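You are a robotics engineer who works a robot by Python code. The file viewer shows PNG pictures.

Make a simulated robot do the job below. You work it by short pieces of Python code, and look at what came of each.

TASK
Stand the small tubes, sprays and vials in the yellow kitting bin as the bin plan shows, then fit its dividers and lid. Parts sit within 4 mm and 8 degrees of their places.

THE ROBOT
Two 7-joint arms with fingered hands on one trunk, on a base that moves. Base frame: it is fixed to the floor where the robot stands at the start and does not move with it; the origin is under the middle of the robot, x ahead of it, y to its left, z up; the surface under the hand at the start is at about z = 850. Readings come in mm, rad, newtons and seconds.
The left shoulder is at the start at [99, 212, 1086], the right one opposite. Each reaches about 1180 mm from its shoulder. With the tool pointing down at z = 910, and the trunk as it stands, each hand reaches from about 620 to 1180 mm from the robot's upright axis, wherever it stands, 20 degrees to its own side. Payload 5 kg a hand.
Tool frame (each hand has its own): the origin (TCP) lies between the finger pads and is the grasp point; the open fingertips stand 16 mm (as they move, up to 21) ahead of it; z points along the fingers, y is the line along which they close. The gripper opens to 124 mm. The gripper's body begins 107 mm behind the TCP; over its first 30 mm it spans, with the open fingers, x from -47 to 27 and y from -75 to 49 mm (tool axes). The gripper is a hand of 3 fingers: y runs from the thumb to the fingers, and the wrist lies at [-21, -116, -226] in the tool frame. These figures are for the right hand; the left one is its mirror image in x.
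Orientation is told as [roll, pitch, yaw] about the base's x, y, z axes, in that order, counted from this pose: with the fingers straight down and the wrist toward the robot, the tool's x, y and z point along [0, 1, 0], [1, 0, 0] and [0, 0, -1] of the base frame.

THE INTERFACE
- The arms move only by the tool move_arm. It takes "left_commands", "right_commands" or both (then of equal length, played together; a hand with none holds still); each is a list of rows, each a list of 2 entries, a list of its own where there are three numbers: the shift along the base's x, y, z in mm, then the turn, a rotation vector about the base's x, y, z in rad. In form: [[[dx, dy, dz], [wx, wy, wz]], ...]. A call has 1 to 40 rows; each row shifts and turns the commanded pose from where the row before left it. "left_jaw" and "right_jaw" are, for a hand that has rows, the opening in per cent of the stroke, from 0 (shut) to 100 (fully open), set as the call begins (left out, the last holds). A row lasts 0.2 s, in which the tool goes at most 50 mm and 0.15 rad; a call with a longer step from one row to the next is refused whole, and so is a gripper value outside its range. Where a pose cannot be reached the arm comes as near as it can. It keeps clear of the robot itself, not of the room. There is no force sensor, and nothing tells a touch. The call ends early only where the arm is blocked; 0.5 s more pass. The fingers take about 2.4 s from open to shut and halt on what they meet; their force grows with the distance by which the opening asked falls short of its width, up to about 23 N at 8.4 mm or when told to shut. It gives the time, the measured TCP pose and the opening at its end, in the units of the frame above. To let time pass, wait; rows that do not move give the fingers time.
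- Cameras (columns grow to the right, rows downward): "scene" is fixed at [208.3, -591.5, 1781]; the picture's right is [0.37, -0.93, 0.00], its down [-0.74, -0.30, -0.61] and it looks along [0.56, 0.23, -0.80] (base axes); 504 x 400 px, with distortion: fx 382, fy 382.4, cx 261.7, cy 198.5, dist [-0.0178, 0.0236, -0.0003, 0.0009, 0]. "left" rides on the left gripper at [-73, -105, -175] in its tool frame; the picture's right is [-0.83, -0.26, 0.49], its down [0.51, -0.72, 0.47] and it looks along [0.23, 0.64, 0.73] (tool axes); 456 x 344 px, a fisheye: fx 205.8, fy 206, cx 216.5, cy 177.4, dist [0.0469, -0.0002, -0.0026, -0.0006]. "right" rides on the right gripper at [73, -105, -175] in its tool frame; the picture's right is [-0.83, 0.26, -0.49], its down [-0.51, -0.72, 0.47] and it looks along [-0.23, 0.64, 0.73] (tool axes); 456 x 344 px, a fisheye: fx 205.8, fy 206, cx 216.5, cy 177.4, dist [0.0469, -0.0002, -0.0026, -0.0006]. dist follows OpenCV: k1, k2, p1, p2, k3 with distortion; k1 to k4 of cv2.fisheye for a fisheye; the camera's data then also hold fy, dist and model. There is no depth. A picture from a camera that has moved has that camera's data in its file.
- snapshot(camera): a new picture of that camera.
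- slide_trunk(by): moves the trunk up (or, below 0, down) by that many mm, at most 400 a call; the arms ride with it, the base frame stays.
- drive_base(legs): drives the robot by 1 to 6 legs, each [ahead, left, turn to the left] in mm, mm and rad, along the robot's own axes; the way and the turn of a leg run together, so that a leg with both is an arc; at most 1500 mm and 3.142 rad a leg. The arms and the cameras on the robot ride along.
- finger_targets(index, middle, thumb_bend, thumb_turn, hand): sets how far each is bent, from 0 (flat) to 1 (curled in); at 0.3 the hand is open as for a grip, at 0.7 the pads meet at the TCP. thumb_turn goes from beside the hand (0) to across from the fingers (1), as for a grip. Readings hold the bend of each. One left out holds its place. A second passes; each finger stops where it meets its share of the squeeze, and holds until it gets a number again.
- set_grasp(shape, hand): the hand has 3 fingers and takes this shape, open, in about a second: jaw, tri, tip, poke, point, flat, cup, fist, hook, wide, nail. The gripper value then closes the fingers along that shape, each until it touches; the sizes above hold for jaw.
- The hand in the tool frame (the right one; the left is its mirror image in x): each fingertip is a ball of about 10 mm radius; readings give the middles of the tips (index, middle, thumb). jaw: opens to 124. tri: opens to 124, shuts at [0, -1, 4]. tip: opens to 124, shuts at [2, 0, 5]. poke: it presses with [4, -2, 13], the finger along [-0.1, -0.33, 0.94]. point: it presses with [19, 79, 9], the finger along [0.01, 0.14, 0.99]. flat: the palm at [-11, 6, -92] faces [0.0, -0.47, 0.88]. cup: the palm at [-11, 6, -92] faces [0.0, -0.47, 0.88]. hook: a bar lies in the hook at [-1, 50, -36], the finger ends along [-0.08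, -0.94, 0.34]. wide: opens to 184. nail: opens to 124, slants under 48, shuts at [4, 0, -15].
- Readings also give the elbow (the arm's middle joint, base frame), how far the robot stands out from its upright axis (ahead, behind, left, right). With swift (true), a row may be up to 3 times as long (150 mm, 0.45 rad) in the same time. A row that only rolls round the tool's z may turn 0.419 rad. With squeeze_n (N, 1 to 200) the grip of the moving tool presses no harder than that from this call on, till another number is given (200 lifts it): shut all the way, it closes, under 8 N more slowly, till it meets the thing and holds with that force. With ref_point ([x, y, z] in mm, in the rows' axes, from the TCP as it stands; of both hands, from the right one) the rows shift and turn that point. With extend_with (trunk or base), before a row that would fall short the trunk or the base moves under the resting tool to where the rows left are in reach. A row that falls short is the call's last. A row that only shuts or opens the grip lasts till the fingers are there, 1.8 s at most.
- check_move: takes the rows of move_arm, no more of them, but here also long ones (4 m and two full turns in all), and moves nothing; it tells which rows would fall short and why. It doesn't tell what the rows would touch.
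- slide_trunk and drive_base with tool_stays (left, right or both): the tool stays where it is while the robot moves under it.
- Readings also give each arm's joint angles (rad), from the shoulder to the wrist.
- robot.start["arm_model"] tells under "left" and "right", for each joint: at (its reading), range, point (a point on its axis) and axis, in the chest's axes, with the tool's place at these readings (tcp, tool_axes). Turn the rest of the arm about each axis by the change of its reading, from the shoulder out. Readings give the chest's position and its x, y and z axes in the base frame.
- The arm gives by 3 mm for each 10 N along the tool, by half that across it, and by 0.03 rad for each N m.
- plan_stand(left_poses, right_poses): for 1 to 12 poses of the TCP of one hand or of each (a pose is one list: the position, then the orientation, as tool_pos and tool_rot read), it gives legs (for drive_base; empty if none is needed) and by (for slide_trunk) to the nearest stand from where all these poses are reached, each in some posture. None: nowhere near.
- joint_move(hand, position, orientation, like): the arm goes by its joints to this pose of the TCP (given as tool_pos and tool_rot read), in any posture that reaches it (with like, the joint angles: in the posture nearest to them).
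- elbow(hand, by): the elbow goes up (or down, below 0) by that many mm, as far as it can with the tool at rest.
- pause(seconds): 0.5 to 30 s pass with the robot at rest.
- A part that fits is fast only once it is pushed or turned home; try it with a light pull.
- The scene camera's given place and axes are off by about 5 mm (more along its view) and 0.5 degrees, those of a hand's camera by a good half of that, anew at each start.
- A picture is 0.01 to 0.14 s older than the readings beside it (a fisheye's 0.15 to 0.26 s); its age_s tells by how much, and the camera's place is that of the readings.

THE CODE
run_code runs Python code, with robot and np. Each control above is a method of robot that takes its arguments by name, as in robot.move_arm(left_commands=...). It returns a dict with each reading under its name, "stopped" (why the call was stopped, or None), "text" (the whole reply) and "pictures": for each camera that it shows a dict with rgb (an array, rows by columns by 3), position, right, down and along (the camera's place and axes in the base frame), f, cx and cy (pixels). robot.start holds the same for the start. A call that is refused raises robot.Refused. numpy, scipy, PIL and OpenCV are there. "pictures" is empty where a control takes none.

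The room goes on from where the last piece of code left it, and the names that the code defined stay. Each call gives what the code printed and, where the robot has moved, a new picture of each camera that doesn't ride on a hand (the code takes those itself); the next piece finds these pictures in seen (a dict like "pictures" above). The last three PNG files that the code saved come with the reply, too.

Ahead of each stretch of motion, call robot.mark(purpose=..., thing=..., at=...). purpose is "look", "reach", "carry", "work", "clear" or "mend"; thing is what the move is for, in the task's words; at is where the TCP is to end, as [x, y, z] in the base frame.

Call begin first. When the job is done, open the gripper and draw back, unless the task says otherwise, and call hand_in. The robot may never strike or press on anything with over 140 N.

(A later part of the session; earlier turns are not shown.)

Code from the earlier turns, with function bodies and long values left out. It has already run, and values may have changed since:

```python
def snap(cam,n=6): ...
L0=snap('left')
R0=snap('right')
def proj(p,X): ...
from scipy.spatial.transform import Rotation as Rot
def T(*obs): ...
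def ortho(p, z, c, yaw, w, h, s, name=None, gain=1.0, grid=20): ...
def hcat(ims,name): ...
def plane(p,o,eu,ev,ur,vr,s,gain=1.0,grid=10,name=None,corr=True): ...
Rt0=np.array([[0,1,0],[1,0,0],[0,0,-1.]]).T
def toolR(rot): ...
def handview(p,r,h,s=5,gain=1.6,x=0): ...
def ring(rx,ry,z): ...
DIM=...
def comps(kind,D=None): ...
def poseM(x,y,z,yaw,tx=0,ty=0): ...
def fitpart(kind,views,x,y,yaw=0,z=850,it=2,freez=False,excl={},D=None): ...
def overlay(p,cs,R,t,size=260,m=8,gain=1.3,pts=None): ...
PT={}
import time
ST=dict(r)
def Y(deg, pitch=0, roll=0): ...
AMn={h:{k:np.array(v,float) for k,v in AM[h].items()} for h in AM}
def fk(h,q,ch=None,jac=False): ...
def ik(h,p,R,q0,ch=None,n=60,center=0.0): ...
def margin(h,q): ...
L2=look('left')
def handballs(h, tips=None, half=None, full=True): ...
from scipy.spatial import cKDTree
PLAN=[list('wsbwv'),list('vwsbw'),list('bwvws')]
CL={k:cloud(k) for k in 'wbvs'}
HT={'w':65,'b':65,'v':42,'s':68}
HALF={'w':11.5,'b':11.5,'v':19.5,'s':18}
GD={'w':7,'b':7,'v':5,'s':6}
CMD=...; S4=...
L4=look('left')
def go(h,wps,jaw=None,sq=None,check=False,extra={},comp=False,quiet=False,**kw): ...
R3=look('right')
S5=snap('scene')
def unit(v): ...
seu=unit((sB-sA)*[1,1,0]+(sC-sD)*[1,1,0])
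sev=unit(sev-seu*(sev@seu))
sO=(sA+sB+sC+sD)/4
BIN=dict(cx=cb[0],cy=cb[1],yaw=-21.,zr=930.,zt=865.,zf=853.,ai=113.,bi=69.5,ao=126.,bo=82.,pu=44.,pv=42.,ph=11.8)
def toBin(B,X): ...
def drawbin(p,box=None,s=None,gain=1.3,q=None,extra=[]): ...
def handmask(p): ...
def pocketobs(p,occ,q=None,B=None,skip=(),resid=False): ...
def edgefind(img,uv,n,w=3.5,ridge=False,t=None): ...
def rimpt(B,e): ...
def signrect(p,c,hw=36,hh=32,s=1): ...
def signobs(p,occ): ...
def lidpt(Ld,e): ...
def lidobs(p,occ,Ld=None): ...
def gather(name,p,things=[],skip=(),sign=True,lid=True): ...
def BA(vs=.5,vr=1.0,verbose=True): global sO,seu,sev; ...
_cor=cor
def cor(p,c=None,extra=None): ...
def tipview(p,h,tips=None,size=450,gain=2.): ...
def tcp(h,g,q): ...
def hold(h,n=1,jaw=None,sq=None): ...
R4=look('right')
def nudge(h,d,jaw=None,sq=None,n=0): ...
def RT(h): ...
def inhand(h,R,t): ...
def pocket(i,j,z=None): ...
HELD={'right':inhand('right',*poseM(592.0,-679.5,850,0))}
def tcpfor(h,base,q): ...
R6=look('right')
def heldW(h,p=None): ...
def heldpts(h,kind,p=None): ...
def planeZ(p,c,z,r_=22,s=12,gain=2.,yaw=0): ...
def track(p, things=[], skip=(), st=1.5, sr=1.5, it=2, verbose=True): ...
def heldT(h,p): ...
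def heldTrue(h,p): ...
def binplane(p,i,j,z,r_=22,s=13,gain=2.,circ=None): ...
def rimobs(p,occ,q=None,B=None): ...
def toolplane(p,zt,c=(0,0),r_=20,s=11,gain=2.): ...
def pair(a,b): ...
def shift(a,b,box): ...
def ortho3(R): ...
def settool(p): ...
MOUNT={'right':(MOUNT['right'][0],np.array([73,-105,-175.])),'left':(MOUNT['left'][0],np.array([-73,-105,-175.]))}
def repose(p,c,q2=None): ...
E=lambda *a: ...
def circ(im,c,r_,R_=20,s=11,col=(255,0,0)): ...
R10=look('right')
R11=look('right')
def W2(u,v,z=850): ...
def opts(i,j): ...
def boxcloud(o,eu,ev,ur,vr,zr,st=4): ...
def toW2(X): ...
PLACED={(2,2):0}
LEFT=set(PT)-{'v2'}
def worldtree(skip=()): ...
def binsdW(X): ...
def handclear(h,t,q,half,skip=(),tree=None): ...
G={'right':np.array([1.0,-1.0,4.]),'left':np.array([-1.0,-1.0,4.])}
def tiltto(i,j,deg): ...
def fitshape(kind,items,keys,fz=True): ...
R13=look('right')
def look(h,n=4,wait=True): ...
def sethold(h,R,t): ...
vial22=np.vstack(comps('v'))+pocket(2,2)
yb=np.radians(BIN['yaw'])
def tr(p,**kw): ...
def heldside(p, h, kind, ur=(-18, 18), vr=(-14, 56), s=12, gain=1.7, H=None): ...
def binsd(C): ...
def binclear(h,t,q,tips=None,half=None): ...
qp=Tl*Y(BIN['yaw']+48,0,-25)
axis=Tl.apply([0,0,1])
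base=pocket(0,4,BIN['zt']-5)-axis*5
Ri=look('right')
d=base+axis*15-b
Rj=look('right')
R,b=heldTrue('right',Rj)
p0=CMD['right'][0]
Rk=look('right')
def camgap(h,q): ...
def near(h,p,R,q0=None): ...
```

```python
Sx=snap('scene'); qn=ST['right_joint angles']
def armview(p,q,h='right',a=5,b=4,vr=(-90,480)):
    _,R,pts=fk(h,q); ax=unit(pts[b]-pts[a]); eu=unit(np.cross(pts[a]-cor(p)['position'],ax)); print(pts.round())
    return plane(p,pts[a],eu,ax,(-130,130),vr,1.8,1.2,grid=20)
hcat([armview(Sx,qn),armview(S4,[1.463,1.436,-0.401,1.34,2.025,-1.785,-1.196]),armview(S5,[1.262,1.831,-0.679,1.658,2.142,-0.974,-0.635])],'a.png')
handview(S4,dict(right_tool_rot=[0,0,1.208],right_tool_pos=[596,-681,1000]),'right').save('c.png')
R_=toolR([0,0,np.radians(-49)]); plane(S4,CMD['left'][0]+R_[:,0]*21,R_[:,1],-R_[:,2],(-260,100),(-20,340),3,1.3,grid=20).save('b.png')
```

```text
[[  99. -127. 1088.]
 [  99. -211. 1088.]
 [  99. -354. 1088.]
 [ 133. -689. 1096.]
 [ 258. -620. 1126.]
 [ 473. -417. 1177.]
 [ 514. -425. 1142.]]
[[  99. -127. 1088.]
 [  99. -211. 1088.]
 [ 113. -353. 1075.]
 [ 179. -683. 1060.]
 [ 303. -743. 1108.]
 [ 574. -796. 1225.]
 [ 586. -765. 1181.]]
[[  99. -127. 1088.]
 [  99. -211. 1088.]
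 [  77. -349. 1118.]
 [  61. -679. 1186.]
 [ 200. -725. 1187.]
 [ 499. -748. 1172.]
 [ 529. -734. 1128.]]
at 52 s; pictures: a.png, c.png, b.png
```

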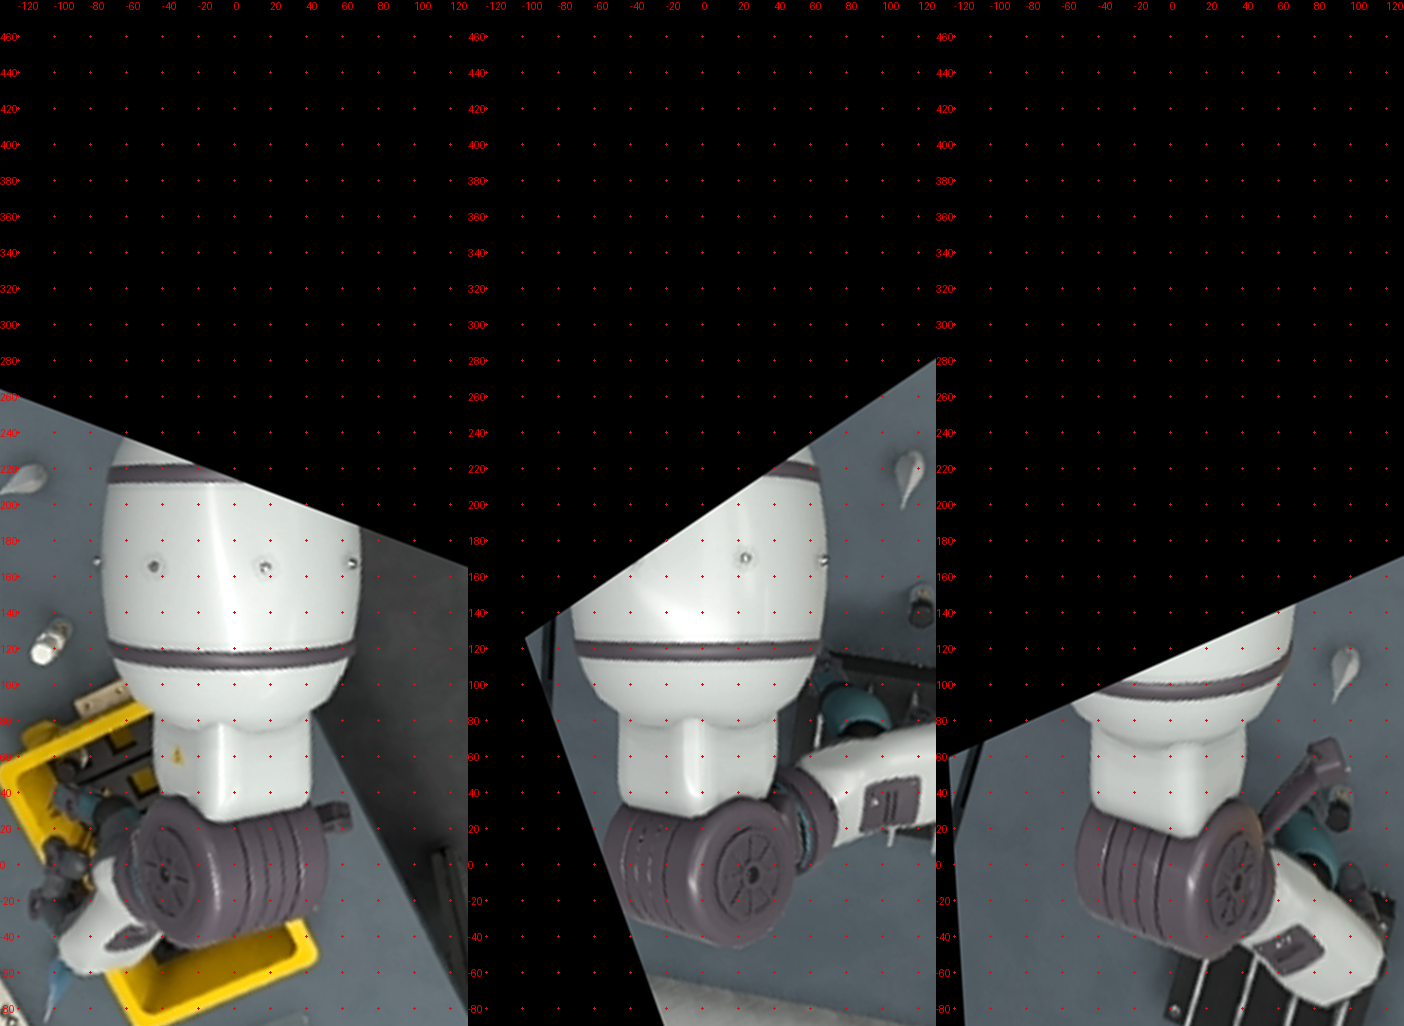

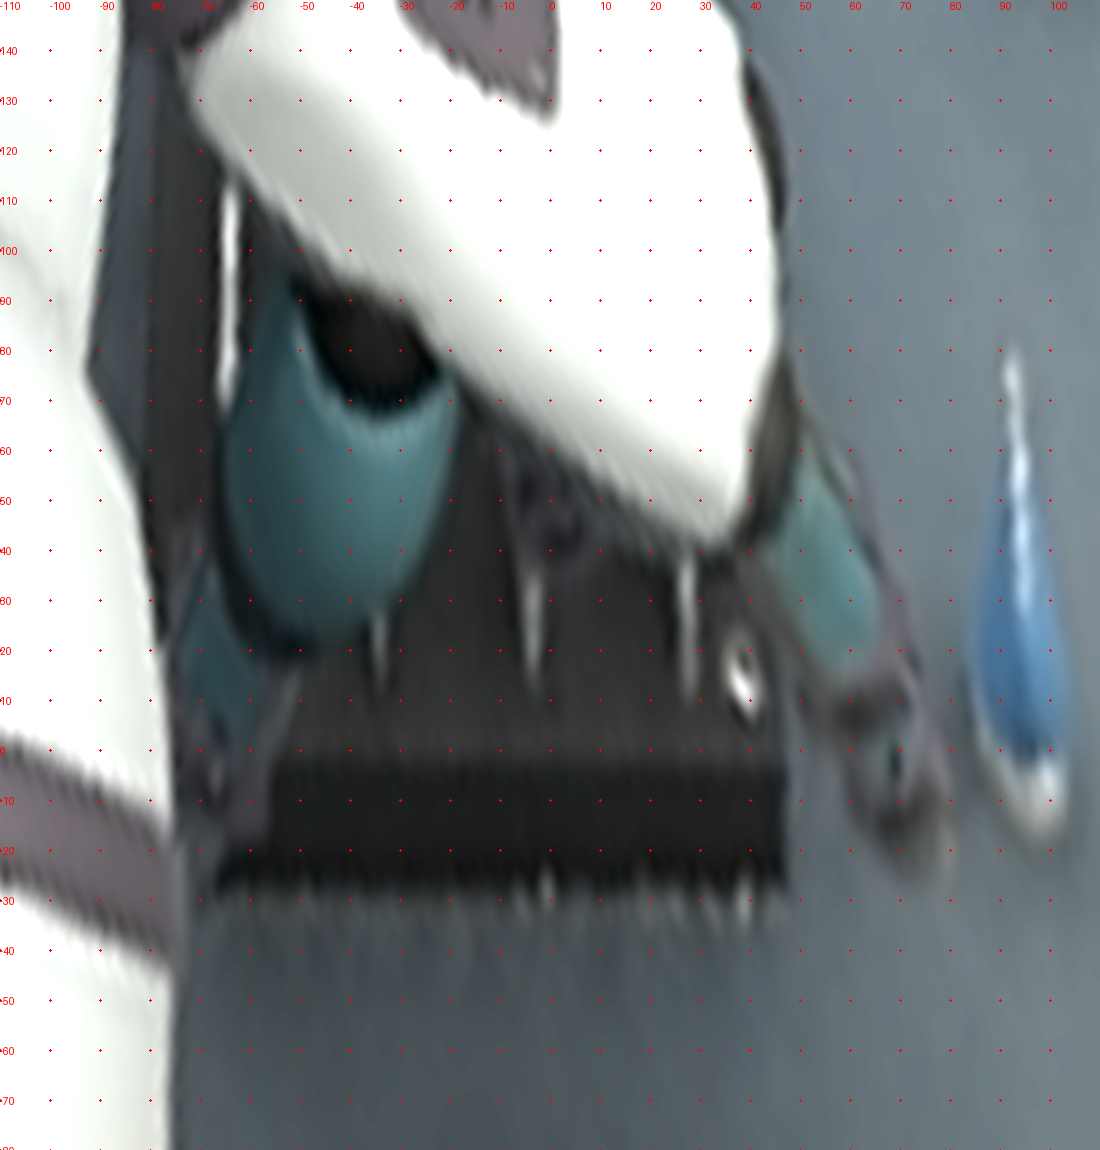

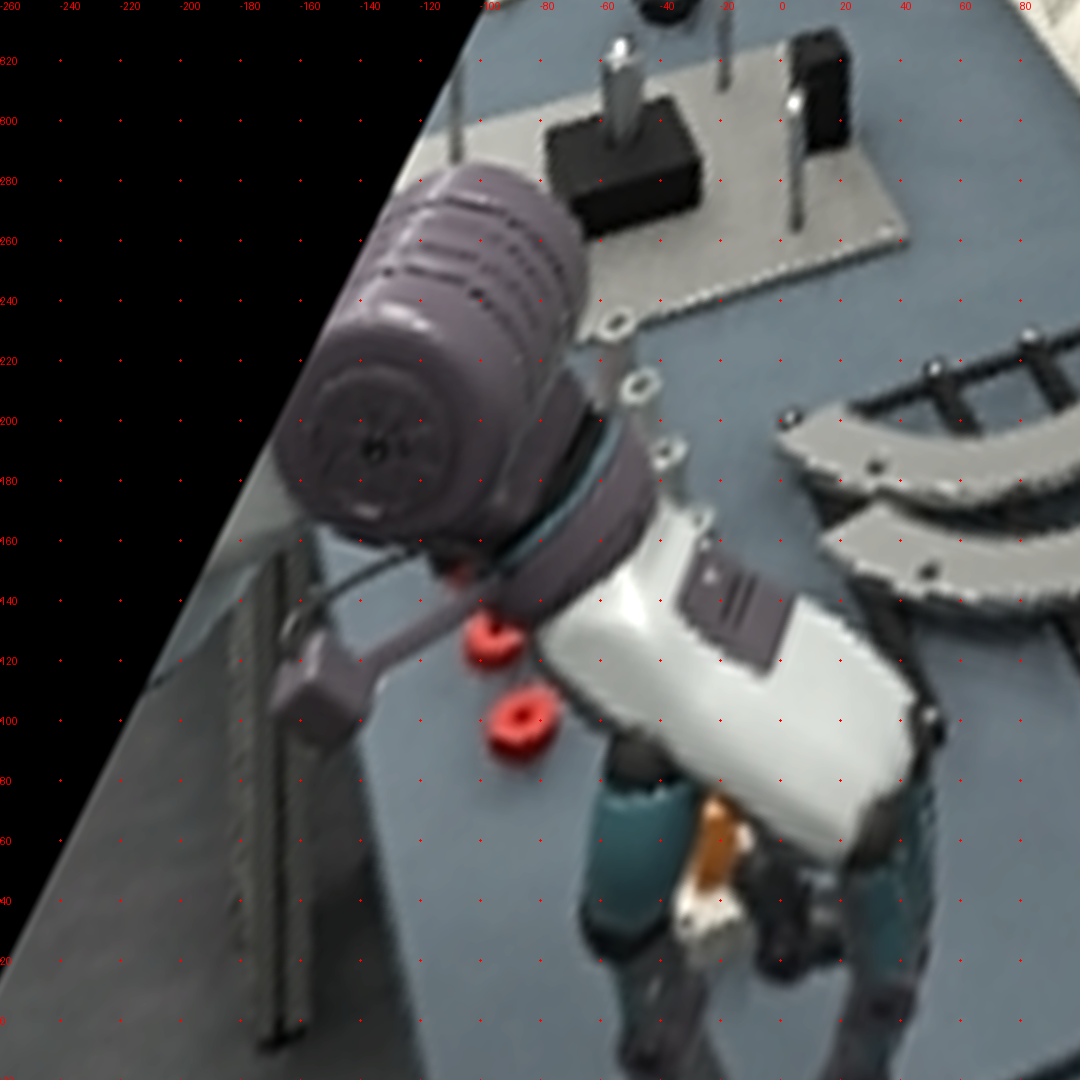

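```python
_hb=handballs
def armballs(h,q,ch=None,half=28):
    p,R,J,pts=fk(h,q,ch,True); axs=J[3:].T/300
    C,Rr=_hb(h,half=half); k=(C[:,2]>-152)|(np.abs(C[:,0]-(73 if h=='right' else -73))<45); C=C[k]@R.T+p; Rr=list(Rr[k]); C=list(C); nh=len(C)
    w=pts[5]; a7=unit(pts[6]-w); a6=axs[5]; a5=unit(pts[4]-w)
    for s in(45,60,80): C.append(w+a7*s); Rr.append(38)
    for s in(-18,0,18): C.append(w+a6*s); Rr.append(48)
    for s,r_ in((40,45),(60,45),(110,58),(140,70),(165,73),(190,71),(220,62),(270,50),(320,50),(370,52)): C.append(w+a5*s); Rr.append(r_)
    C.append(pts[3]); Rr.append(65)
    for s in np.linspace(.15,.9,6): C.append(pts[3]+(pts[1]-pts[3])*s); Rr.append(62)
    return np.array(C),np.array(Rr),nh
snrm=np.cross(seu,sev)
def signsd(X):
    d=X-sO; u=d@seu; v=d@sev; n=d@snrm
    plate=np.sqrt(np.maximum(np.abs(u)-213,0)**2+np.maximum(np.abs(v)-153,0)**2+np.maximum(np.abs(n+2)-2,0)**2)
    w=toW2(X)   # strut: block under the plate, back face near v=22
    strut=np.sqrt(np.maximum(np.abs(w[:,0]+40)-130,0)**2+np.maximum(np.maximum(w[:,1]-(28-np.clip(w[:,2]-850,0,200)*.42),-100-w[:,1]),0)**2+np.maximum(w[:,2]-1020,0)**2)
    return np.minimum(plate,strut)
def armclear(h,q,ch=None,half=28,det=False):
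    C,Rr,nh=armballs(h,q,ch,half); s=signsd(C)-Rr; w=146-toW2(C)[:,1]-Rr
    if det: return dict(sign=(round(s.min(),1),int(s.argmin())-nh),wall=(round(w.min(),1),int(w.argmin())-nh))
    return min(s.min(),w.min())
def chestfor(u,D,phi,z,pitch,x):
    o=W2(u,-517-D,0); Rz=Rot.from_euler('z',phi,degrees=True); return o+Rz.apply([x,0,z]),(Rz*Rot.from_euler('y',pitch,degrees=True)).as_matrix()
print('robot now',toW2([-4,-1,0]).round(), 'table edge check'); ortho(S4,850,W2(0,-517)[:2],yb,900,200,1.5,'a.png',grid=20)
from scipy.optimize import minimize
def solve(h,k,gz,chest_,q0,ur,Dmin=260,ys=(-180,180),n=1):
    z,pitch,x=chest_; lo,hi=AMn[h]['range'].T; g=np.array([PT[k][0],PT[k][1],gz])
    def parts(v):
        ch=chestfor(v[7]*300,v[8]*300,np.degrees(v[9]),z,pitch,x); p,R,pts=fk(h,v[:7],ch); return ch,p+R@G[h],R
    def cost(v): return -v[10]
    def eq(v): ch,p,R=parts(v); return np.concatenate([(p-g)/300,[R[2,1]]])
    def ineq(v):
        ch,p,R=parts(v); C,Rr,nh=armballs(h,v[:7],ch); s=signsd(C)-Rr; w=146-toW2(C)[:,1]-Rr
        big=np.arange(len(C))>=nh; yaw=np.degrees(np.arctan2(R[1,1],R[0,1]))
        return np.concatenate([(s-v[10]*100)/100,np.where(C[:,2]>gz+60,w-v[10]*100,w-4)/100,[-R[2,2]-.75,(yaw-ys[0])/50,(ys[1]-yaw)/50]])
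    b=list(zip(lo+.15,hi-.15))+[(ur[0]/300,ur[1]/300),(Dmin/300,2.2),(yb-.9,yb+.9),(-1,.6)]
    s=minimize(cost,q0,method='SLSQP',bounds=b,constraints=[dict(type='eq',fun=eq),dict(type='ineq',fun=ineq)],options=dict(maxiter=70))
    ch,p,R=parts(s.x); e=Rot.from_matrix(R@Rt0.T).as_euler('xyz',degrees=True)
    print(h,k,chest_,'ok' if np.abs(eq(s.x)).max()<.01 else 'NO','clear',round(s.x[10]*100,1),'q',s.x[:7].round(2),'u,D,phi',(s.x[7:]*[300,300,57.3,0])[:3].round(),'rpy',e.round(),'elbow',toW2(fk(h,s.x[:7],ch)[2][3]).round())
    return s.x
t0=time.time()
for chest_ in((1098,36,87),(1380,5,20)):
    for k,gz in(('v3',887.6),('w6',908),('s2',912)):
        solve('right',k,gz,chest_,np.array([0,2.2,.5,1.4,1.8,-.7,-.6,0,1,yb,0]),(-700,700))
        if k!='s2': solve('left',k,gz,chest_,np.array([0,2.2,.5,1.4,1.8,-.7,-.6,-.5,1,yb,0]),(-700,700))
print(time.time()-t0)
```

```text
robot now [[   89. -1092.     0.]] table edge check
right v3 (1098, 36, 87) ok clear 15.6 q [ 0.06  2.38  0.01  1.68  2.71 -0.28 -0.88] u,D,phi [202. 260.  31.] rpy [-14.  -0.  63.] elbow [[ 287. -154. 1359.]]
left v3 (1098, 36, 87) ok clear 27.9 q [ 0.87  1.18  0.31  1.29  1.72 -1.35 -1.83] u,D,phi [-192.  431.  -72.] rpy [  41.    0. -143.] elbow [[-461. -322.  926.]]
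right w6 (1098, 36, 87) ok clear 18.3 q [ 0.01  2.3   0.2   1.64  2.71 -0.4  -1.28] u,D,phi [323. 260.  31.] rpy [-21.  -0.  85.] elbow [[ 423. -136. 1328.]]
left w6 (1098, 36, 87) NO clear -62.5 q [-0.46  2.34  0.25  0.88  2.71 -0.24  0.74] u,D,phi [-171.  627.  -62.] rpy [-42.   0.  -3.] elbow [[-307. -466. 1211.]]
right s2 (1098, 36, 87) ok clear 54.5 q [-0.38  1.47  1.1   1.73  1.89 -0.83 -1.39] u,D,phi [166. 331.  24.] rpy [-39.  -0.  87.] elbow [[ 588. -292. 1065.]]
right v3 (1380, 5, 20) ok clear 18.9 q [ 0.92  0.61  0.88  0.48 -1.24 -1.08  2.33] u,D,phi [-618.  453.   16.] rpy [  41.    0. -139.] elbow [[-414. -397. 1142.]]
left v3 (1380, 5, 20) ok clear -29.4 q [ 0.19  0.5   0.22  1.69  0.06 -1.05 -0.45] u,D,phi [-28. 298. -59.] rpy [ 41.  -0. -65.] elbow [[-308. -444.  969.]]
right w6 (1380, 5, 20) ok clear -32.6 q [ 0.19  1.15 -0.23  1.24  0.53 -0.56  1.84] u,D,phi [-305.  451.   16.] rpy [ 41.  -0. -62.] elbow [[ 152. -503. 1181.]]
left w6 (1380, 5, 20) ok clear -3.9 q [-1.    2.01 -0.87  1.29  2.13 -0.36  2.85] u,D,phi [585. 260. -72.] rpy [-27.  -0.  97.] elbow [[ 342. -133. 1441.]]
right s2 (1380, 5, 20) ok clear -4.0 q [-0.08  1.39 -0.11  1.17  0.83 -1.23  1.72] u,D,phi [-338.  346.   21.] rpy [  2.   0. -87.] elbow [[ 136. -370. 1285.]]
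7.969628572463989
at 52 s; pictures: a.png
```

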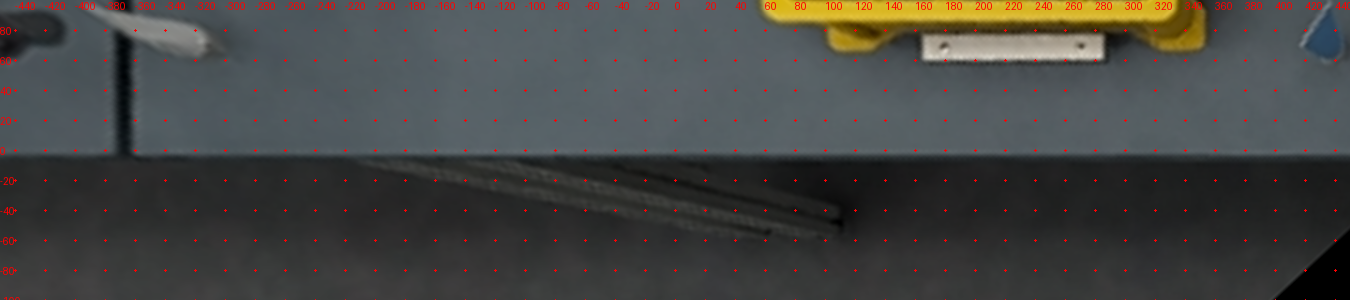

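```python
print(T((L0,np.array([143,165.])/3-.33),(R6,np.array([1270,195.])/3-.33)),T((L0,np.array([33,375.])/3-.33),(R6,np.array([1118,103.])/3-.33)))
print(toW2(T((L0,np.array([143,165.])/3-.33),(R6,np.array([1270,195.])/3-.33))[0]),toW2(T((L0,np.array([33,375.])/3-.33),(R6,np.array([1118,103.])/3-.33))[0]))
def placeposes(h,ij,kind,y,roll,tl,ins=10,gd=None):
    Tl=tiltto(*ij,tl) if tl else Rot.identity(); q=Tl*Y(BIN['yaw']+y,0,roll); ax=Tl.apply([0,0,1]); base=pocket(*ij,BIN['zt']-ins/2)-ax*ins/2
    return tcp(h,base+ax*(HT[kind]-(gd or GD[kind])),q),q
out=[]
for y in list(range(-60,61,10))+[-45,45]:
  for roll in(-30,-20,-10,0,10):
    for tl in(5,8):
        t,q=placeposes('right',(2,4),'s',y,roll,tl); c=binclear('right',t,q,half=20)[0]
        if c>2:
            qq,e,pts=ik('right',t,q,ST['right_joint angles'],n=70,center=.1); out.append((round(margin('right',qq),2),c,y,roll,tl,qq.round(2),camgap('right',qq)))
for o in sorted(out,key=lambda o:-min(o[0]*25,o[1]))[:12]: print(o)
```

```text
(array([1376.2,  193.3, 1439.4]), [[-0.2, -1.4], [-1.1, 0.0]]) (array([1525.4,  724.5, 1428.1]), [[-0.0, -0.6], [-0.5, -0.1]])
[[-576.29914503  132.78036541 1439.4       ]] [[-1126.10996764    86.49711425  1428.1       ]]
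(np.float64(0.33), np.float64(3.9), 40, 0, 8, array([ 1.37,  1.71, -0.63,  2.19,  1.61, -1.11,  0.21]), (-19, 106))
(np.float64(0.28), np.float64(3.6), 50, -10, 8, array([ 1.36,  1.7 , -0.61,  2.23,  1.55, -1.11,  0.04]), (-4, 107))
(np.float64(0.35), np.float64(3.6), 45, 0, 8, array([ 1.38,  1.7 , -0.63,  2.16,  1.67, -1.11,  0.1 ]), (-9, 107))
(np.float64(0.26), np.float64(3.4), 45, -10, 8, array([ 1.36,  1.7 , -0.6 ,  2.25,  1.48, -1.14,  0.16]), (-13, 107))
(np.float64(0.41), np.float64(3.1), 40, 10, 8, array([ 1.4 ,  1.72, -0.68,  2.11,  1.8 , -1.07,  0.14]), (-15, 106))
(np.float64(0.35), np.float64(2.7), 30, 10, 8, array([ 1.38,  1.75, -0.68,  2.16,  1.67, -1.04,  0.38]), (-36, 101))
(np.float64(0.19), np.float64(2.4), 50, -20, 8, array([ 1.34,  1.71, -0.59,  2.32,  1.35, -1.13,  0.1 ]), (-9, 107))
(np.float64(0.38), np.float64(2.2), 50, 0, 8, array([ 1.38,  1.69, -0.64,  2.14,  1.73, -1.12, -0.02]), (1, 108))
(np.float64(0.25), np.float64(2.1), 40, -10, 8, array([ 1.35,  1.68, -0.59,  2.27,  1.42, -1.19,  0.27]), (-22, 105))
(np.float64(0.14), np.float64(2.1), 60, -30, 8, array([ 1.32,  1.78, -0.63,  2.38,  1.28, -0.98, -0.06]), (-3, 107))
(np.float64(0.01), np.float64(2.2), -50, -10, 8, array([ 2.9 ,  1.19, -2.25,  2.2 ,  1.33, -2.  ,  1.97]), (-67, 84))
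(np.float64(0.01), np.float64(4.8), -40, -30, 5, array([ 2.96,  1.02, -2.41,  2.13,  1.39, -1.99,  1.73]), (-69, 82))
at 52 s; pictures: none, as the robot has not moved
```

```python
ZT=850.5
def fitp(k,views,p0=None,**kw):
    a=PT[k] if p0 is None else p0
    return fitpart(k[0],views,a[0],a[1],a[2],z=ZT,excl={id(p):handmask(p) for p in views},**kw)
def hover(h,k,q,via=[],jaw=None,up=20,**kw):
    a=PT[k]; t=tcp(h,[a[0],a[1],ZT+HT[k[0]]-GD[k[0]]],q)
    print('clear',handclear(h,t,q,31 if k[0] in 'sv' else 23,[k]))
    robot.mark(purpose='reach',thing=NAME[k[0]],at=t.tolist())
    go(h,via+[(t+[0,0,up+35],q),(t+[0,0,up],q)],jaw=jaw,**kw)
    p=look(h); a2,e=fitp(k,[p]); print('prior',a[:2].round(1),np.degrees(a[2]).round(1),'now',a2[:2].round(1),np.degrees(a2[2]).round(1),'rms',round(e,1))
    im=overlay(p,comps(k[0]),*poseM(a2[0],a2[1],ZT,a2[2]),size=600,m=14,gain=1.5)
    return p,a2,im
NAME={'w':'white tube','b':'blue tube','v':'vial','s':'spray'}
GD.update(s=7,w=8,b=8); HT.update(v=43.8,w=65,b=65)
for k,vs in {'w4':(R3,R4,R0,S4),'b3':(R3,R4,R0,S4),'s1':(R3,R4,R0,S4),'b2':(R11,R13,R3,S4,L0),'w1':(R11,R13,S4,L0),'w2':(R11,R13,S4,L0),'w3':(R11,R13,S4,L0),'b1':(R11,S4,L0,L2),'s2':(R11,R13,S4),'s3':(R11,S4,R0),'w5':(L2,L4)}.items():
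    PT[k],e=fitp(k,vs); print(k,PT[k][:2].round(1),np.degrees(PT[k][2]).round(1),round(e,1))
qg=Y(22)
Ph,a2,im=hover('right','s1',qg,jaw=31,v=40); im.save('a.png')
Sx=snap('scene'); overlay(Sx,comps('v'),np.eye(3),pocket(0,4),size=600,m=12,gain=2).save('b.png')
tr(Ph,skip=[(2,2),(0,4)]); overlay(Ph,comps('v'),np.eye(3),pocket(0,4),size=600,m=12,gain=2).save('c.png')
```

```text
w4 [ 479.7 -668. ] -28.7 7.6
b3 [ 475.8 -550.9] 126.1 6.2
s1 [ 562.3 -566.1] 0.0 10.5
b2 [ 709.4 -594. ] -2.3 7.5
w1 [1000. -555.] 78.9 5.8
w2 [ 926.7 -585. ] 96.7 6.2
w3 [ 852.4 -591.5] 88.5 7.6
b1 [ 786.7 -363.8] 30.5 7.0
s2 [1108.  -463.8] 0.0 9.8
s3 [917.2  43.1] 0.0 9.3
w5 [740.7 149.8] 33.9 3.2
clear {'things': np.float64(36.2), 'bin': np.float64(25.2), 'table': np.float64(51.5), 'wall': np.float64(450.9)}
right t 54.2 [563.2, -567.1, 936.0] [ 0.1  0.  21.8] gap 39.7 tips [[0.3, 28.9, 4.9], [-13.3, -5.3, -56.1], [-0.2, -30.0, 3.7]] q [1.552, 1.862, -0.911, 1.993, 1.895, -0.899, -0.25] elb [24.9, -678.6, 1174.5]  
   err [-0.4 -0.4  0. ] [ 0.11  0.04 -0.17]
prior [ 562.3 -566.1] 0.0 now [ 563.  -565.2] 0.0 rms 10.5
track pk 8 rim 40 rms 0.62 tcp [ 562.  -565.4  935.6] minus read [-1.6  1.3 -0.4] [ 0.01  0.03 -0.  ]
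at 55 s; pictures: scene, a.png, b.png, c.png
```

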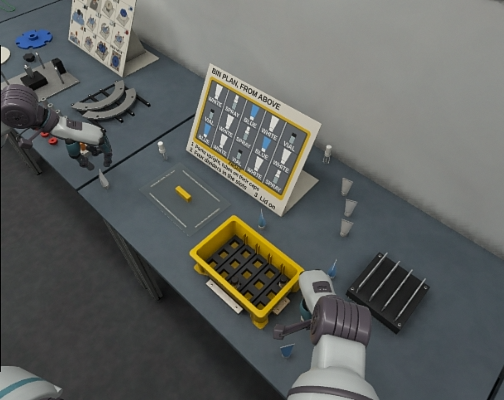

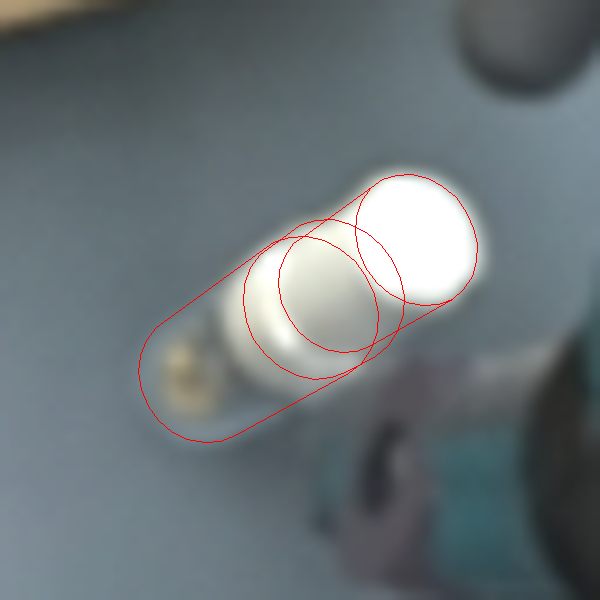

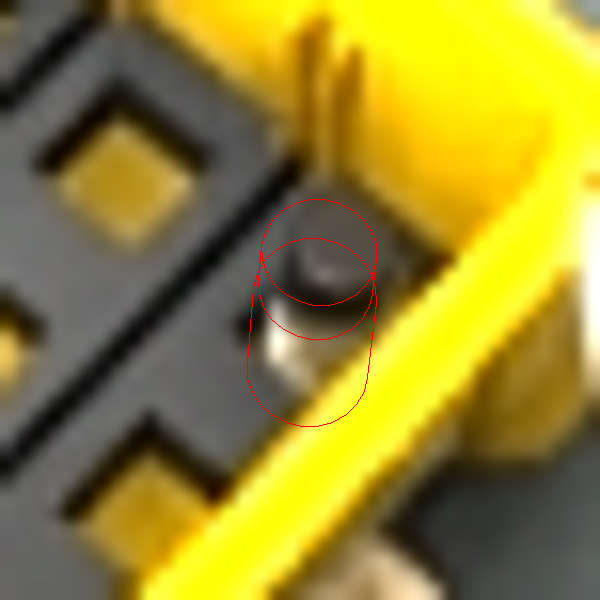

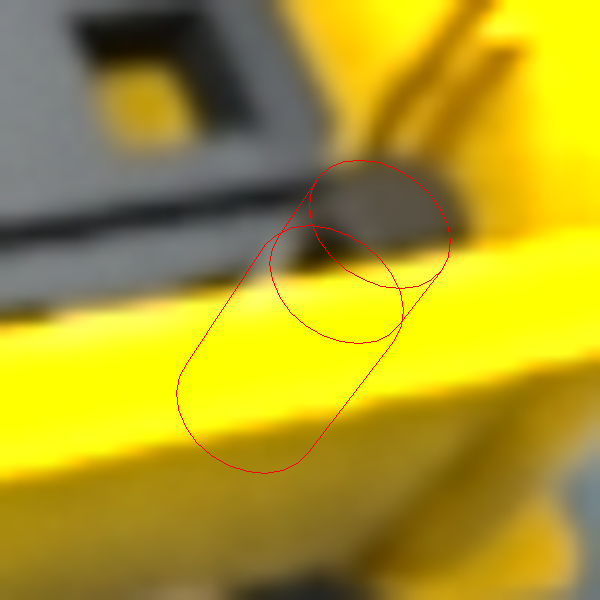

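```python
DIM['spray']=dict(H=68,r=8.0,r2=9.5,h1=45,h2=32)
def grip(h,k,a,q,sq=8,n=5):
    PT[k]=np.array(a); t=tcp(h,[a[0],a[1],ZT+HT[k[0]]-GD[k[0]]],q)
    go(h,[(t,q)],v=14,ease=(),end=(.5,),quiet=True)
    hold(h,n,jaw=0,sq=sq)
    p=look(h,wait=False); LEFT.discard(k)
    sethold(h,*poseM(a[0],a[1],ZT,a[2])); return p
def adj(h,du=0,dv=0,lean=0,p=None):
    # shift the held model in the picture plane of heldside: du sideways, dv = apparent height (moves it horizontally along the view); lean (deg) about the grip, top to the right
    p=p or Pg; q=_cor(p); Rt=p['tool'][1].as_matrix()@Rt0; R=Rt@HELD[h][0]; t=p['tool'][0]+Rt@HELD[h][1]; ax=R[:,2]; D=t-q['position']
    eu=unit(np.cross(D,ax)); ef=np.cross(ax,eu); t=t+eu*du+ef*dv*(D@ef)/(-D@ax)
    if lean: g=p['tool'][0]+Rt@G[h]; L=Rot.from_rotvec(ef*np.radians(lean)).as_matrix(); R=L@R; t=g+L@(t-g)
    HELD[h]=(Rt.T@R,Rt.T@(t-p['tool'][0])); print('held',HELD[h][1].round(2))
def HS(h,kind,ps,name='a.png',**kw):
    kw.setdefault('vr',(-16,HT[kind]+14)); kw.setdefault('s',11); kw.setdefault('ur',(-21,21)); hcat([heldside(p,h,kind,**kw) for p in ps],name)
Pg=grip('right','s1',[562.9,-565.4,0,ZT],qg); print(HELD['right'][1]); HS('right','s',[Pg],gain=1.4)
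```

```text
right t 58.4 [564.6, -566.2, 915.2] [ 0.1  0.1 21.8] gap 13.0 tips [[1.8, 17.4, 4.4], [-12.9, -4.1, -70.0], [0.8, -15.3, 4.4]] q [1.536, 1.857, -0.939, 2.0, 1.878, -0.859, -0.25] elb [26.9, -679.9, 1172.8]  
   err [ 0.4 -0.2 -0.8]
[ 0.86601749 -0.87196609 65.50373798]
at 58 s; pictures: scene, a.png
```

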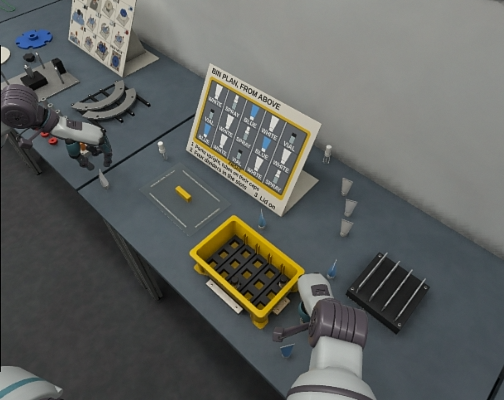

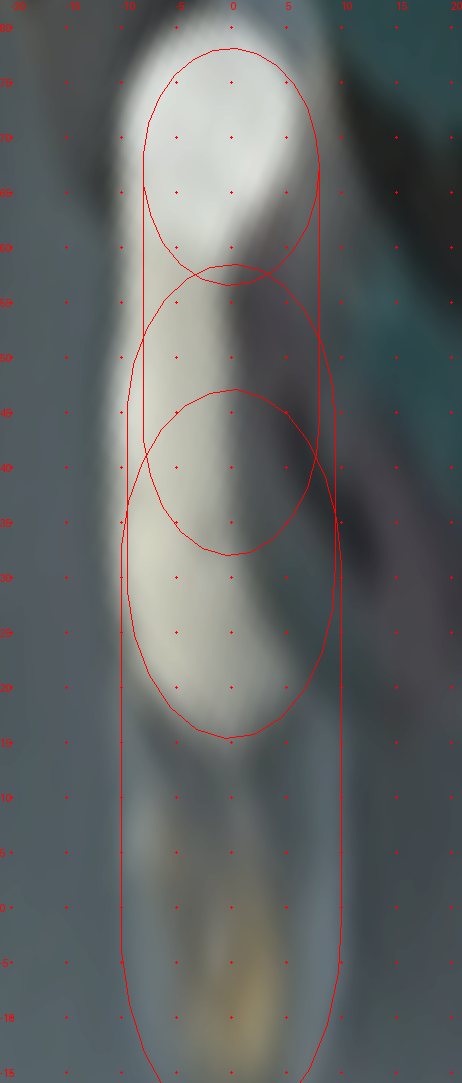

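```python
def leanheld(h,dx,dy,H):
    # top of the held part moves by dx,dy (tool axes), foot stays
    R,t=HELD[h]; ax=R[:,2]; n=unit(ax*H+np.array([dx,dy,0])); HELD[h]=(Rot.from_rotvec(np.cross(ax,n)).as_matrix()@R,t)
leanheld('right',0.3,2.2,68)
def placedpts(skip=()): return [np.vstack(comps(PLAN[i][j]))@Rot.from_euler('z',BIN['yaw']+y,degrees=True).as_matrix().T+pocket(i,j) for (i,j),y in PLACED.items() if (i,j) not in skip]
def placedtree():
    return cKDTree(np.vstack([CL[PLAN[i][j]]@Rot.from_euler('z',BIN['yaw']+y,degrees=True).as_matrix().T+pocket(i,j) for (i,j),y in PLACED.items()]))
def measure(h,kind,ij):
    p=look(h); tr(p,things=[heldpts(h,kind,p)]+placedpts(),skip=list(PLACED)+[ij]); return p
JOB={}
def plan_place(h,kind,ij,y,roll=0,tl=0,ins=13.5,half=None):
    Tl=tiltto(*ij,tl) if tl else Rot.identity(); q=Tl*Y(BIN['yaw']+y,0,roll); ax=q.as_matrix()@Rt0@HELD[h][0][:,2]
    base=pocket(*ij,BIN['zt']-ins/2)-ax*ins/2; t=tcpfor(h,base,q); half=half or HALF[kind]+3
    C,Rr=handballs(h,half=half); X=C@(q.as_matrix()@Rt0).T+t
    print('tilt',np.degrees(np.arccos(ax[2])).round(1),'bin',binclear(h,t,q,half=half),'parts',(placedtree().query(X)[0]-Rr).min().round(1))
    JOB.update(h=h,kind=kind,ij=ij,q=q,ax=ax,base=base,t=t,up=ins+4+2*(tl>0)); return t,q,ax
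def carry(via=None,lift=None,**kw):
    h=JOB['h']; t,q,ax=JOB['t'],JOB['q'],JOB['ax']; p0=CMD[h][0]; top=BIN['zr']+16-JOB['base'][2]
    robot.mark(purpose='carry',thing=NAME[JOB['kind']],at=t.tolist())
    if via is None: via=[(p0+[0,0,45],None),(np.array([p0[0],p0[1],t[2]+top+6]),None)]
    kw.setdefault('v',42)
    go(h,via+[(t+ax*JOB['up']+[0,0,top-JOB['up']+4],q),(t+ax*JOB['up'],q)],end=(.7,.45,.2),**kw)
    return atpocket()
def atpocket():
    h=JOB['h']; p=measure(h,JOB['kind'],JOB['ij']); JOB['p']=p; offs(); return p
def offs():
    R,b=heldTrue(JOB['h'],JOB['p']); JOB['d']=JOB['base']+JOB['ax']*JOB['up']-b; print('foot off (u,v,z)',(toBin(BIN,b)-toBin(BIN,b+JOB['d']))[0].round(2))
def nearview(p,h,name='b.png',s=8):
    c=proj(cor(p),heldTrue(h,p)[1])[0].astype(int); drawbin(p,box=(c[0]-55,c[1]-55,c[0]+55,c[1]+55),s=s,gain=1.5).save(name)
def insert():
    h=JOB['h']; offs(); p0=CMD[h][0]; d=JOB['d']; ax=JOB['ax']
    go(h,[(p0+d-ax*1.5,None),(p0+d-ax*JOB['up'],None)],v=6,blend=0,ease=(),end=(.6,),quiet=True)
    p=measure(h,JOB['kind'],JOB['ij']); R,b=heldTrue(h,p); print('foot off (u,v,z)',(toBin(BIN,b)-toBin(BIN,JOB['base']))[0].round(2),ST[h+'_finger_gap']); return p
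plan_place('right','s',(2,4),42,0,6.5,ins=11)
Pi=carry(); HS('right','s',[Pg,Pi],gain=1.4,vr=(-26,82),s=10); nearview(Pi,'right')
```

```text
tilt 8.3 bin (np.float64(1.7), array([  1., -27., -12.])) parts 51.8
right t 60.7 [562.0, -450.6, 938.1] [-0.3  6.5 21.5] gap 12.2 tips [[1.8, 17.4, 4.4], [-13.6, -2.3, -70.6], [0.8, -15.3, 4.4]] q [1.436, 1.714, -0.648, 2.178, 1.658, -1.117, 0.157] elb [84.7, -688.3, 1140.0]  
   err [ 0.8 -1.6  0.4] [-0.02  0.04  0.13]
track pk 7 rim 31 rms 0.54 tcp [ 561.  -448.   937.6] minus read [-0.2  1.  -0.1] [ 0.03  0.03 -0.02]
foot off (u,v,z) [-0.9  -0.61 -0.1 ]
at 61 s; pictures: scene, a.png, b.png
```

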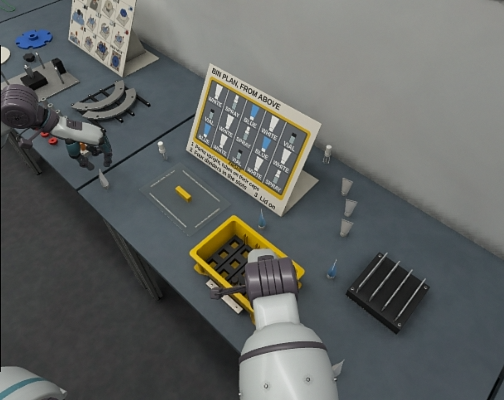

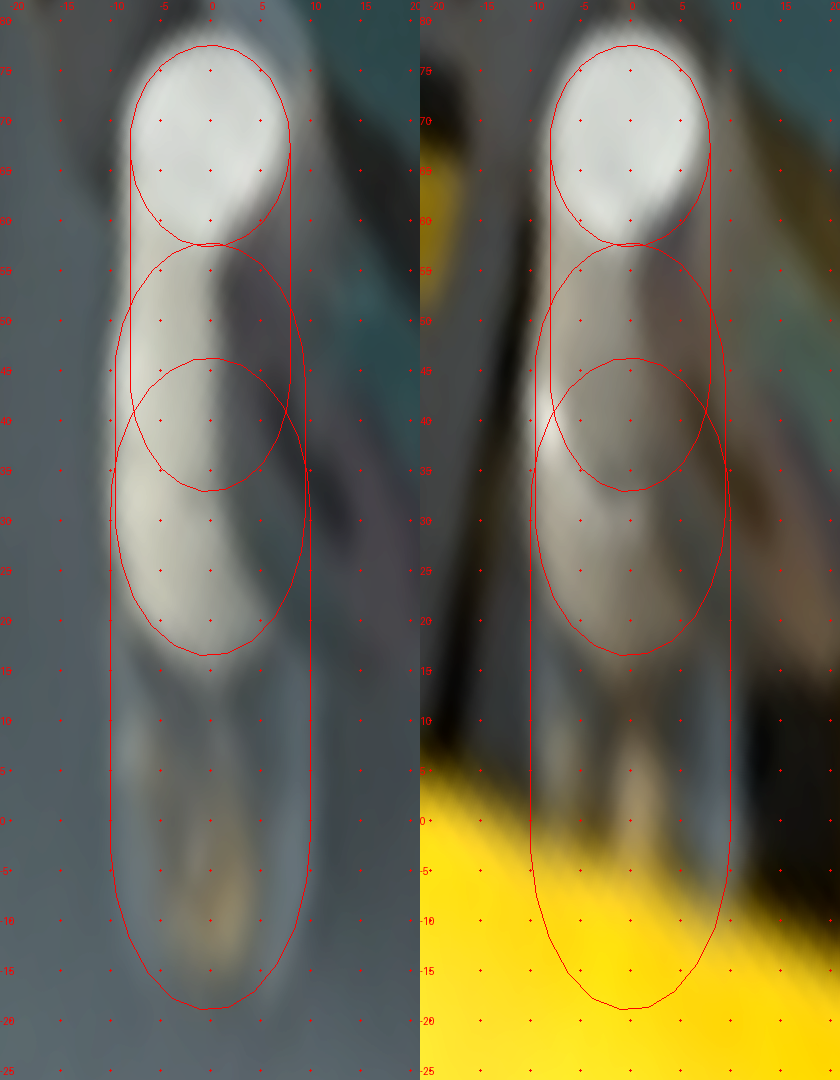

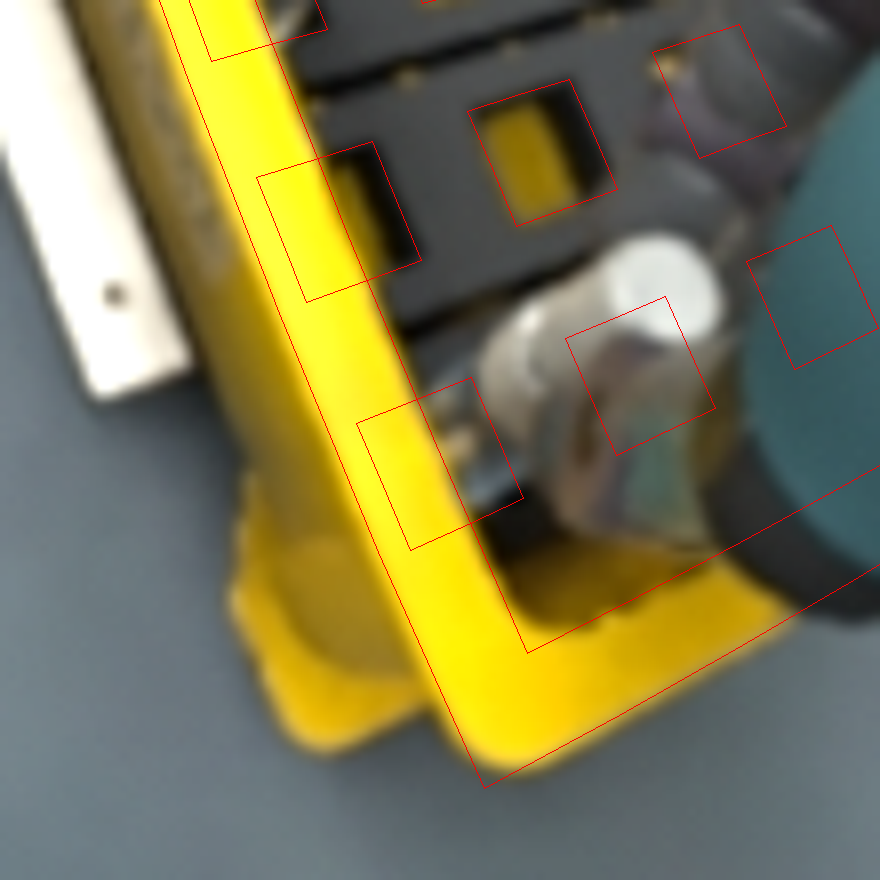

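```python
adj('right',du=.5,p=Pi)
Pj=insert(); HS('right','s',[Pi,Pj],gain=1.4,vr=(-26,82),s=10); nearview(Pj,'right')
```

```text
held [ 0.44 -1.13 65.49]
foot off (u,v,z) [-0.41 -0.52 -0.06]
track pk 6 rim 29 rms 0.39 tcp [ 558.5 -449.   921.4] minus read [-0.9  1.7  0.5] [0.04 0.03 0.  ]
foot off (u,v,z) [-0.32 -0.78  0.6 ] 12.2
at 63 s; pictures: scene, a.png, b.png
```

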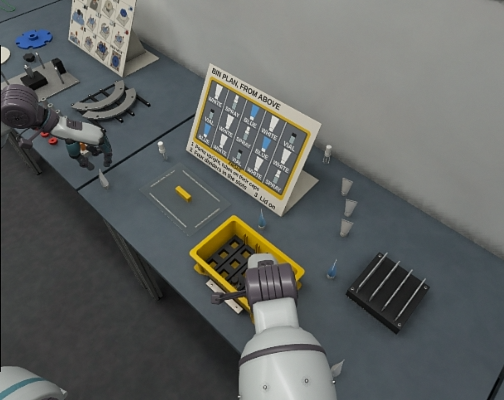

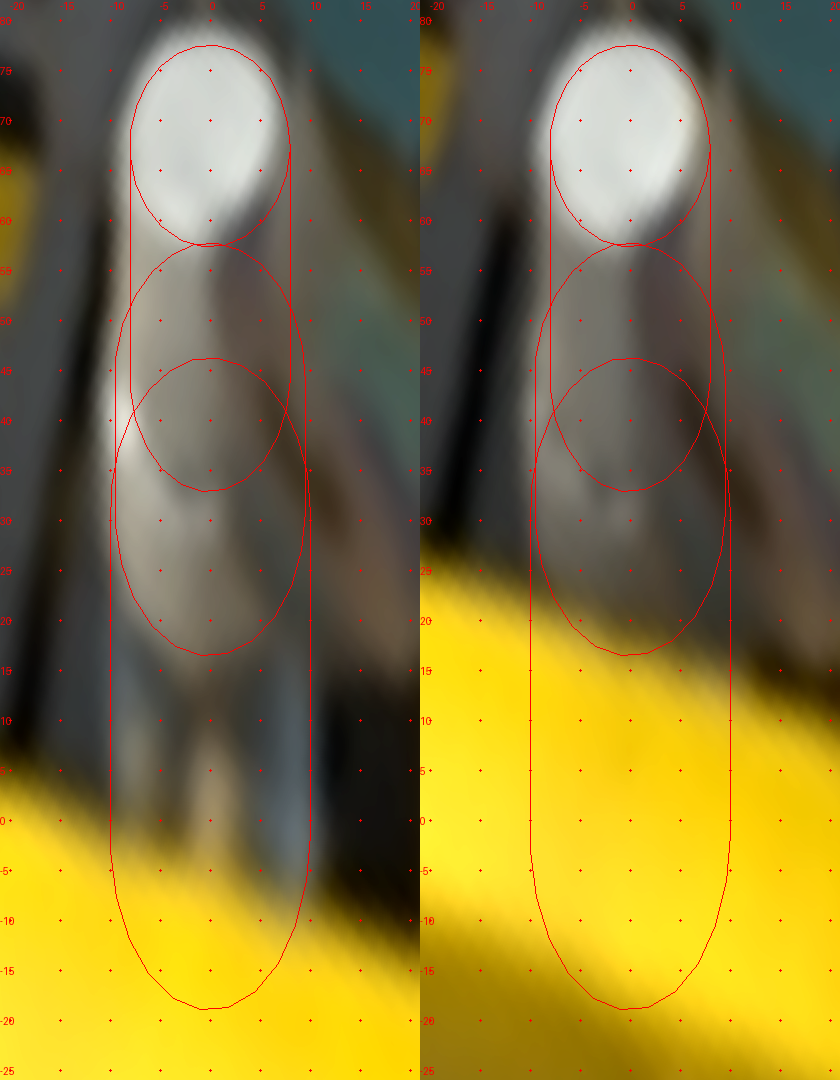

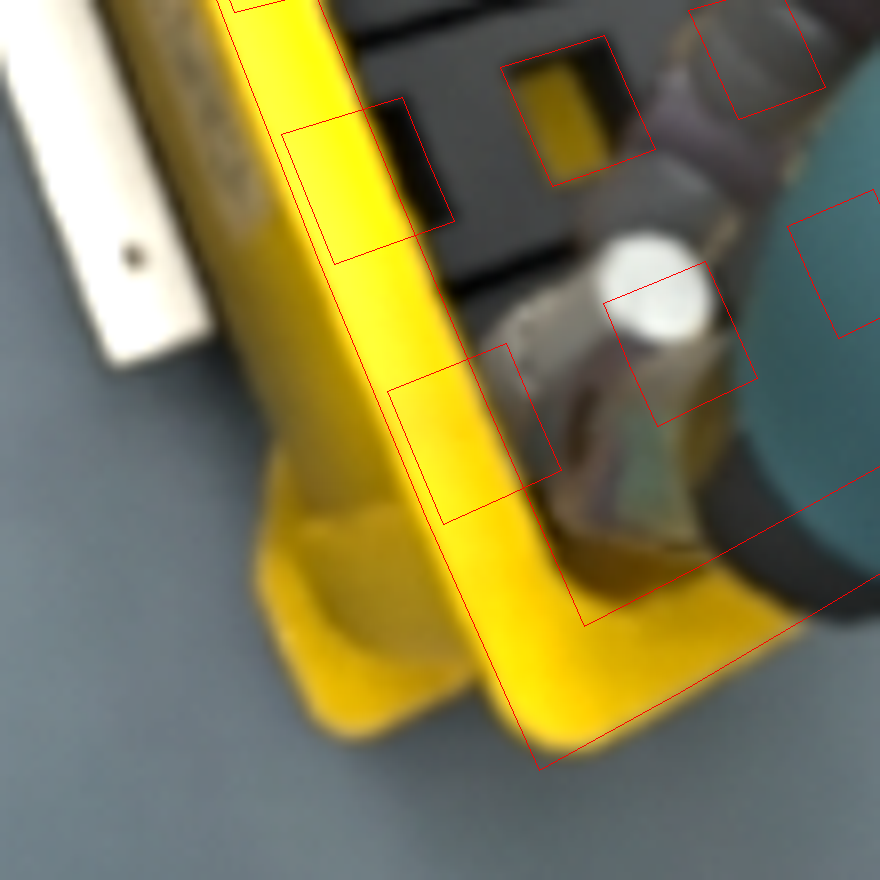

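```python
def release(jaw,y=0,n=3,shift=0):
    h=JOB['h']; robot.mark(purpose='clear',thing=NAME[JOB['kind']],at=(CMD[h][0]+[0,0,60]).tolist())
    nudge(h,CMD[h][1].apply([shift,0,0]),jaw=jaw,n=n); PLACED[JOB['ij']]=y
    p0=CMD[h][0]; go(h,[(np.array([p0[0],p0[1],968]),None)],v=26,ease=(.3,.6),end=(1,),quiet=True,blend=0)
def checkplaced(p,ijs,size=400,gain=1.5):
    return hcat([overlay(p,comps(PLAN[i][j]),Rot.from_euler('z',BIN['yaw']+PLACED[(i,j)],degrees=True).as_matrix(),pocket(i,j),size=size,m=10,gain=gain) for i,j in ijs],None)
def heading(k,near_):
    y=np.degrees(PT[k][2])+90; return y+180*round((near_-y)/180)
release(16.5,shift=.8)
qg=Y(heading('b3',30))
Ph,a2,im=hover('right','b3',qg,jaw=20,v=40,up=24); im.save('a.png')
Sx=snap('scene'); tr(Ph,things=placedpts(),skip=list(PLACED)); hcat([checkplaced(Sx,[(2,4)],600),checkplaced(Ph,[(2,4)],600)],'b.png')
```

```text
right t 64.7 [560.2, -448.8, 921.4] [-0.5  6.4 21.5] gap 19.3 tips [[1.9, 20.0, 5.0], [-12.4, -3.9, -56.4], [0.2, -20.9, 4.4]] q [1.417, 1.726, -0.675, 2.189, 1.641, -1.073, 0.161] elb [84.7, -688.4, 1141.7]  
   err [0.1 1.6 0.5] None
clear {'things': np.float64(80.4), 'bin': np.float64(37.2), 'table': np.float64(47.0), 'wall': np.float64(540.6)}
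right t 67.6 [476.8, -551.4, 935.5] [ 0.1  0.2 36.3] gap 22.3 tips [[2.0, 22.2, 4.8], [-12.4, -3.9, -56.4], [-0.5, -22.9, 4.0]] q [1.658, 2.016, -1.049, 2.091, 2.149, -0.935, -0.646] elb [-43.2, -653.8, 1195.2]  
   err [-0.4 -0.3  0. ] [-0.04  0.25  0.18]
prior [ 475.8 -550.9] 126.1 now [ 476.7 -550.8] 126.8 rms 4.9
track pk 6 rim 7 rms 0.85 tcp [ 477.2 -549.   934. ] minus read [-0.1  2.2 -1.5] [0.01 0.06 0.02]
at 68 s; pictures: scene, a.png, b.png
```

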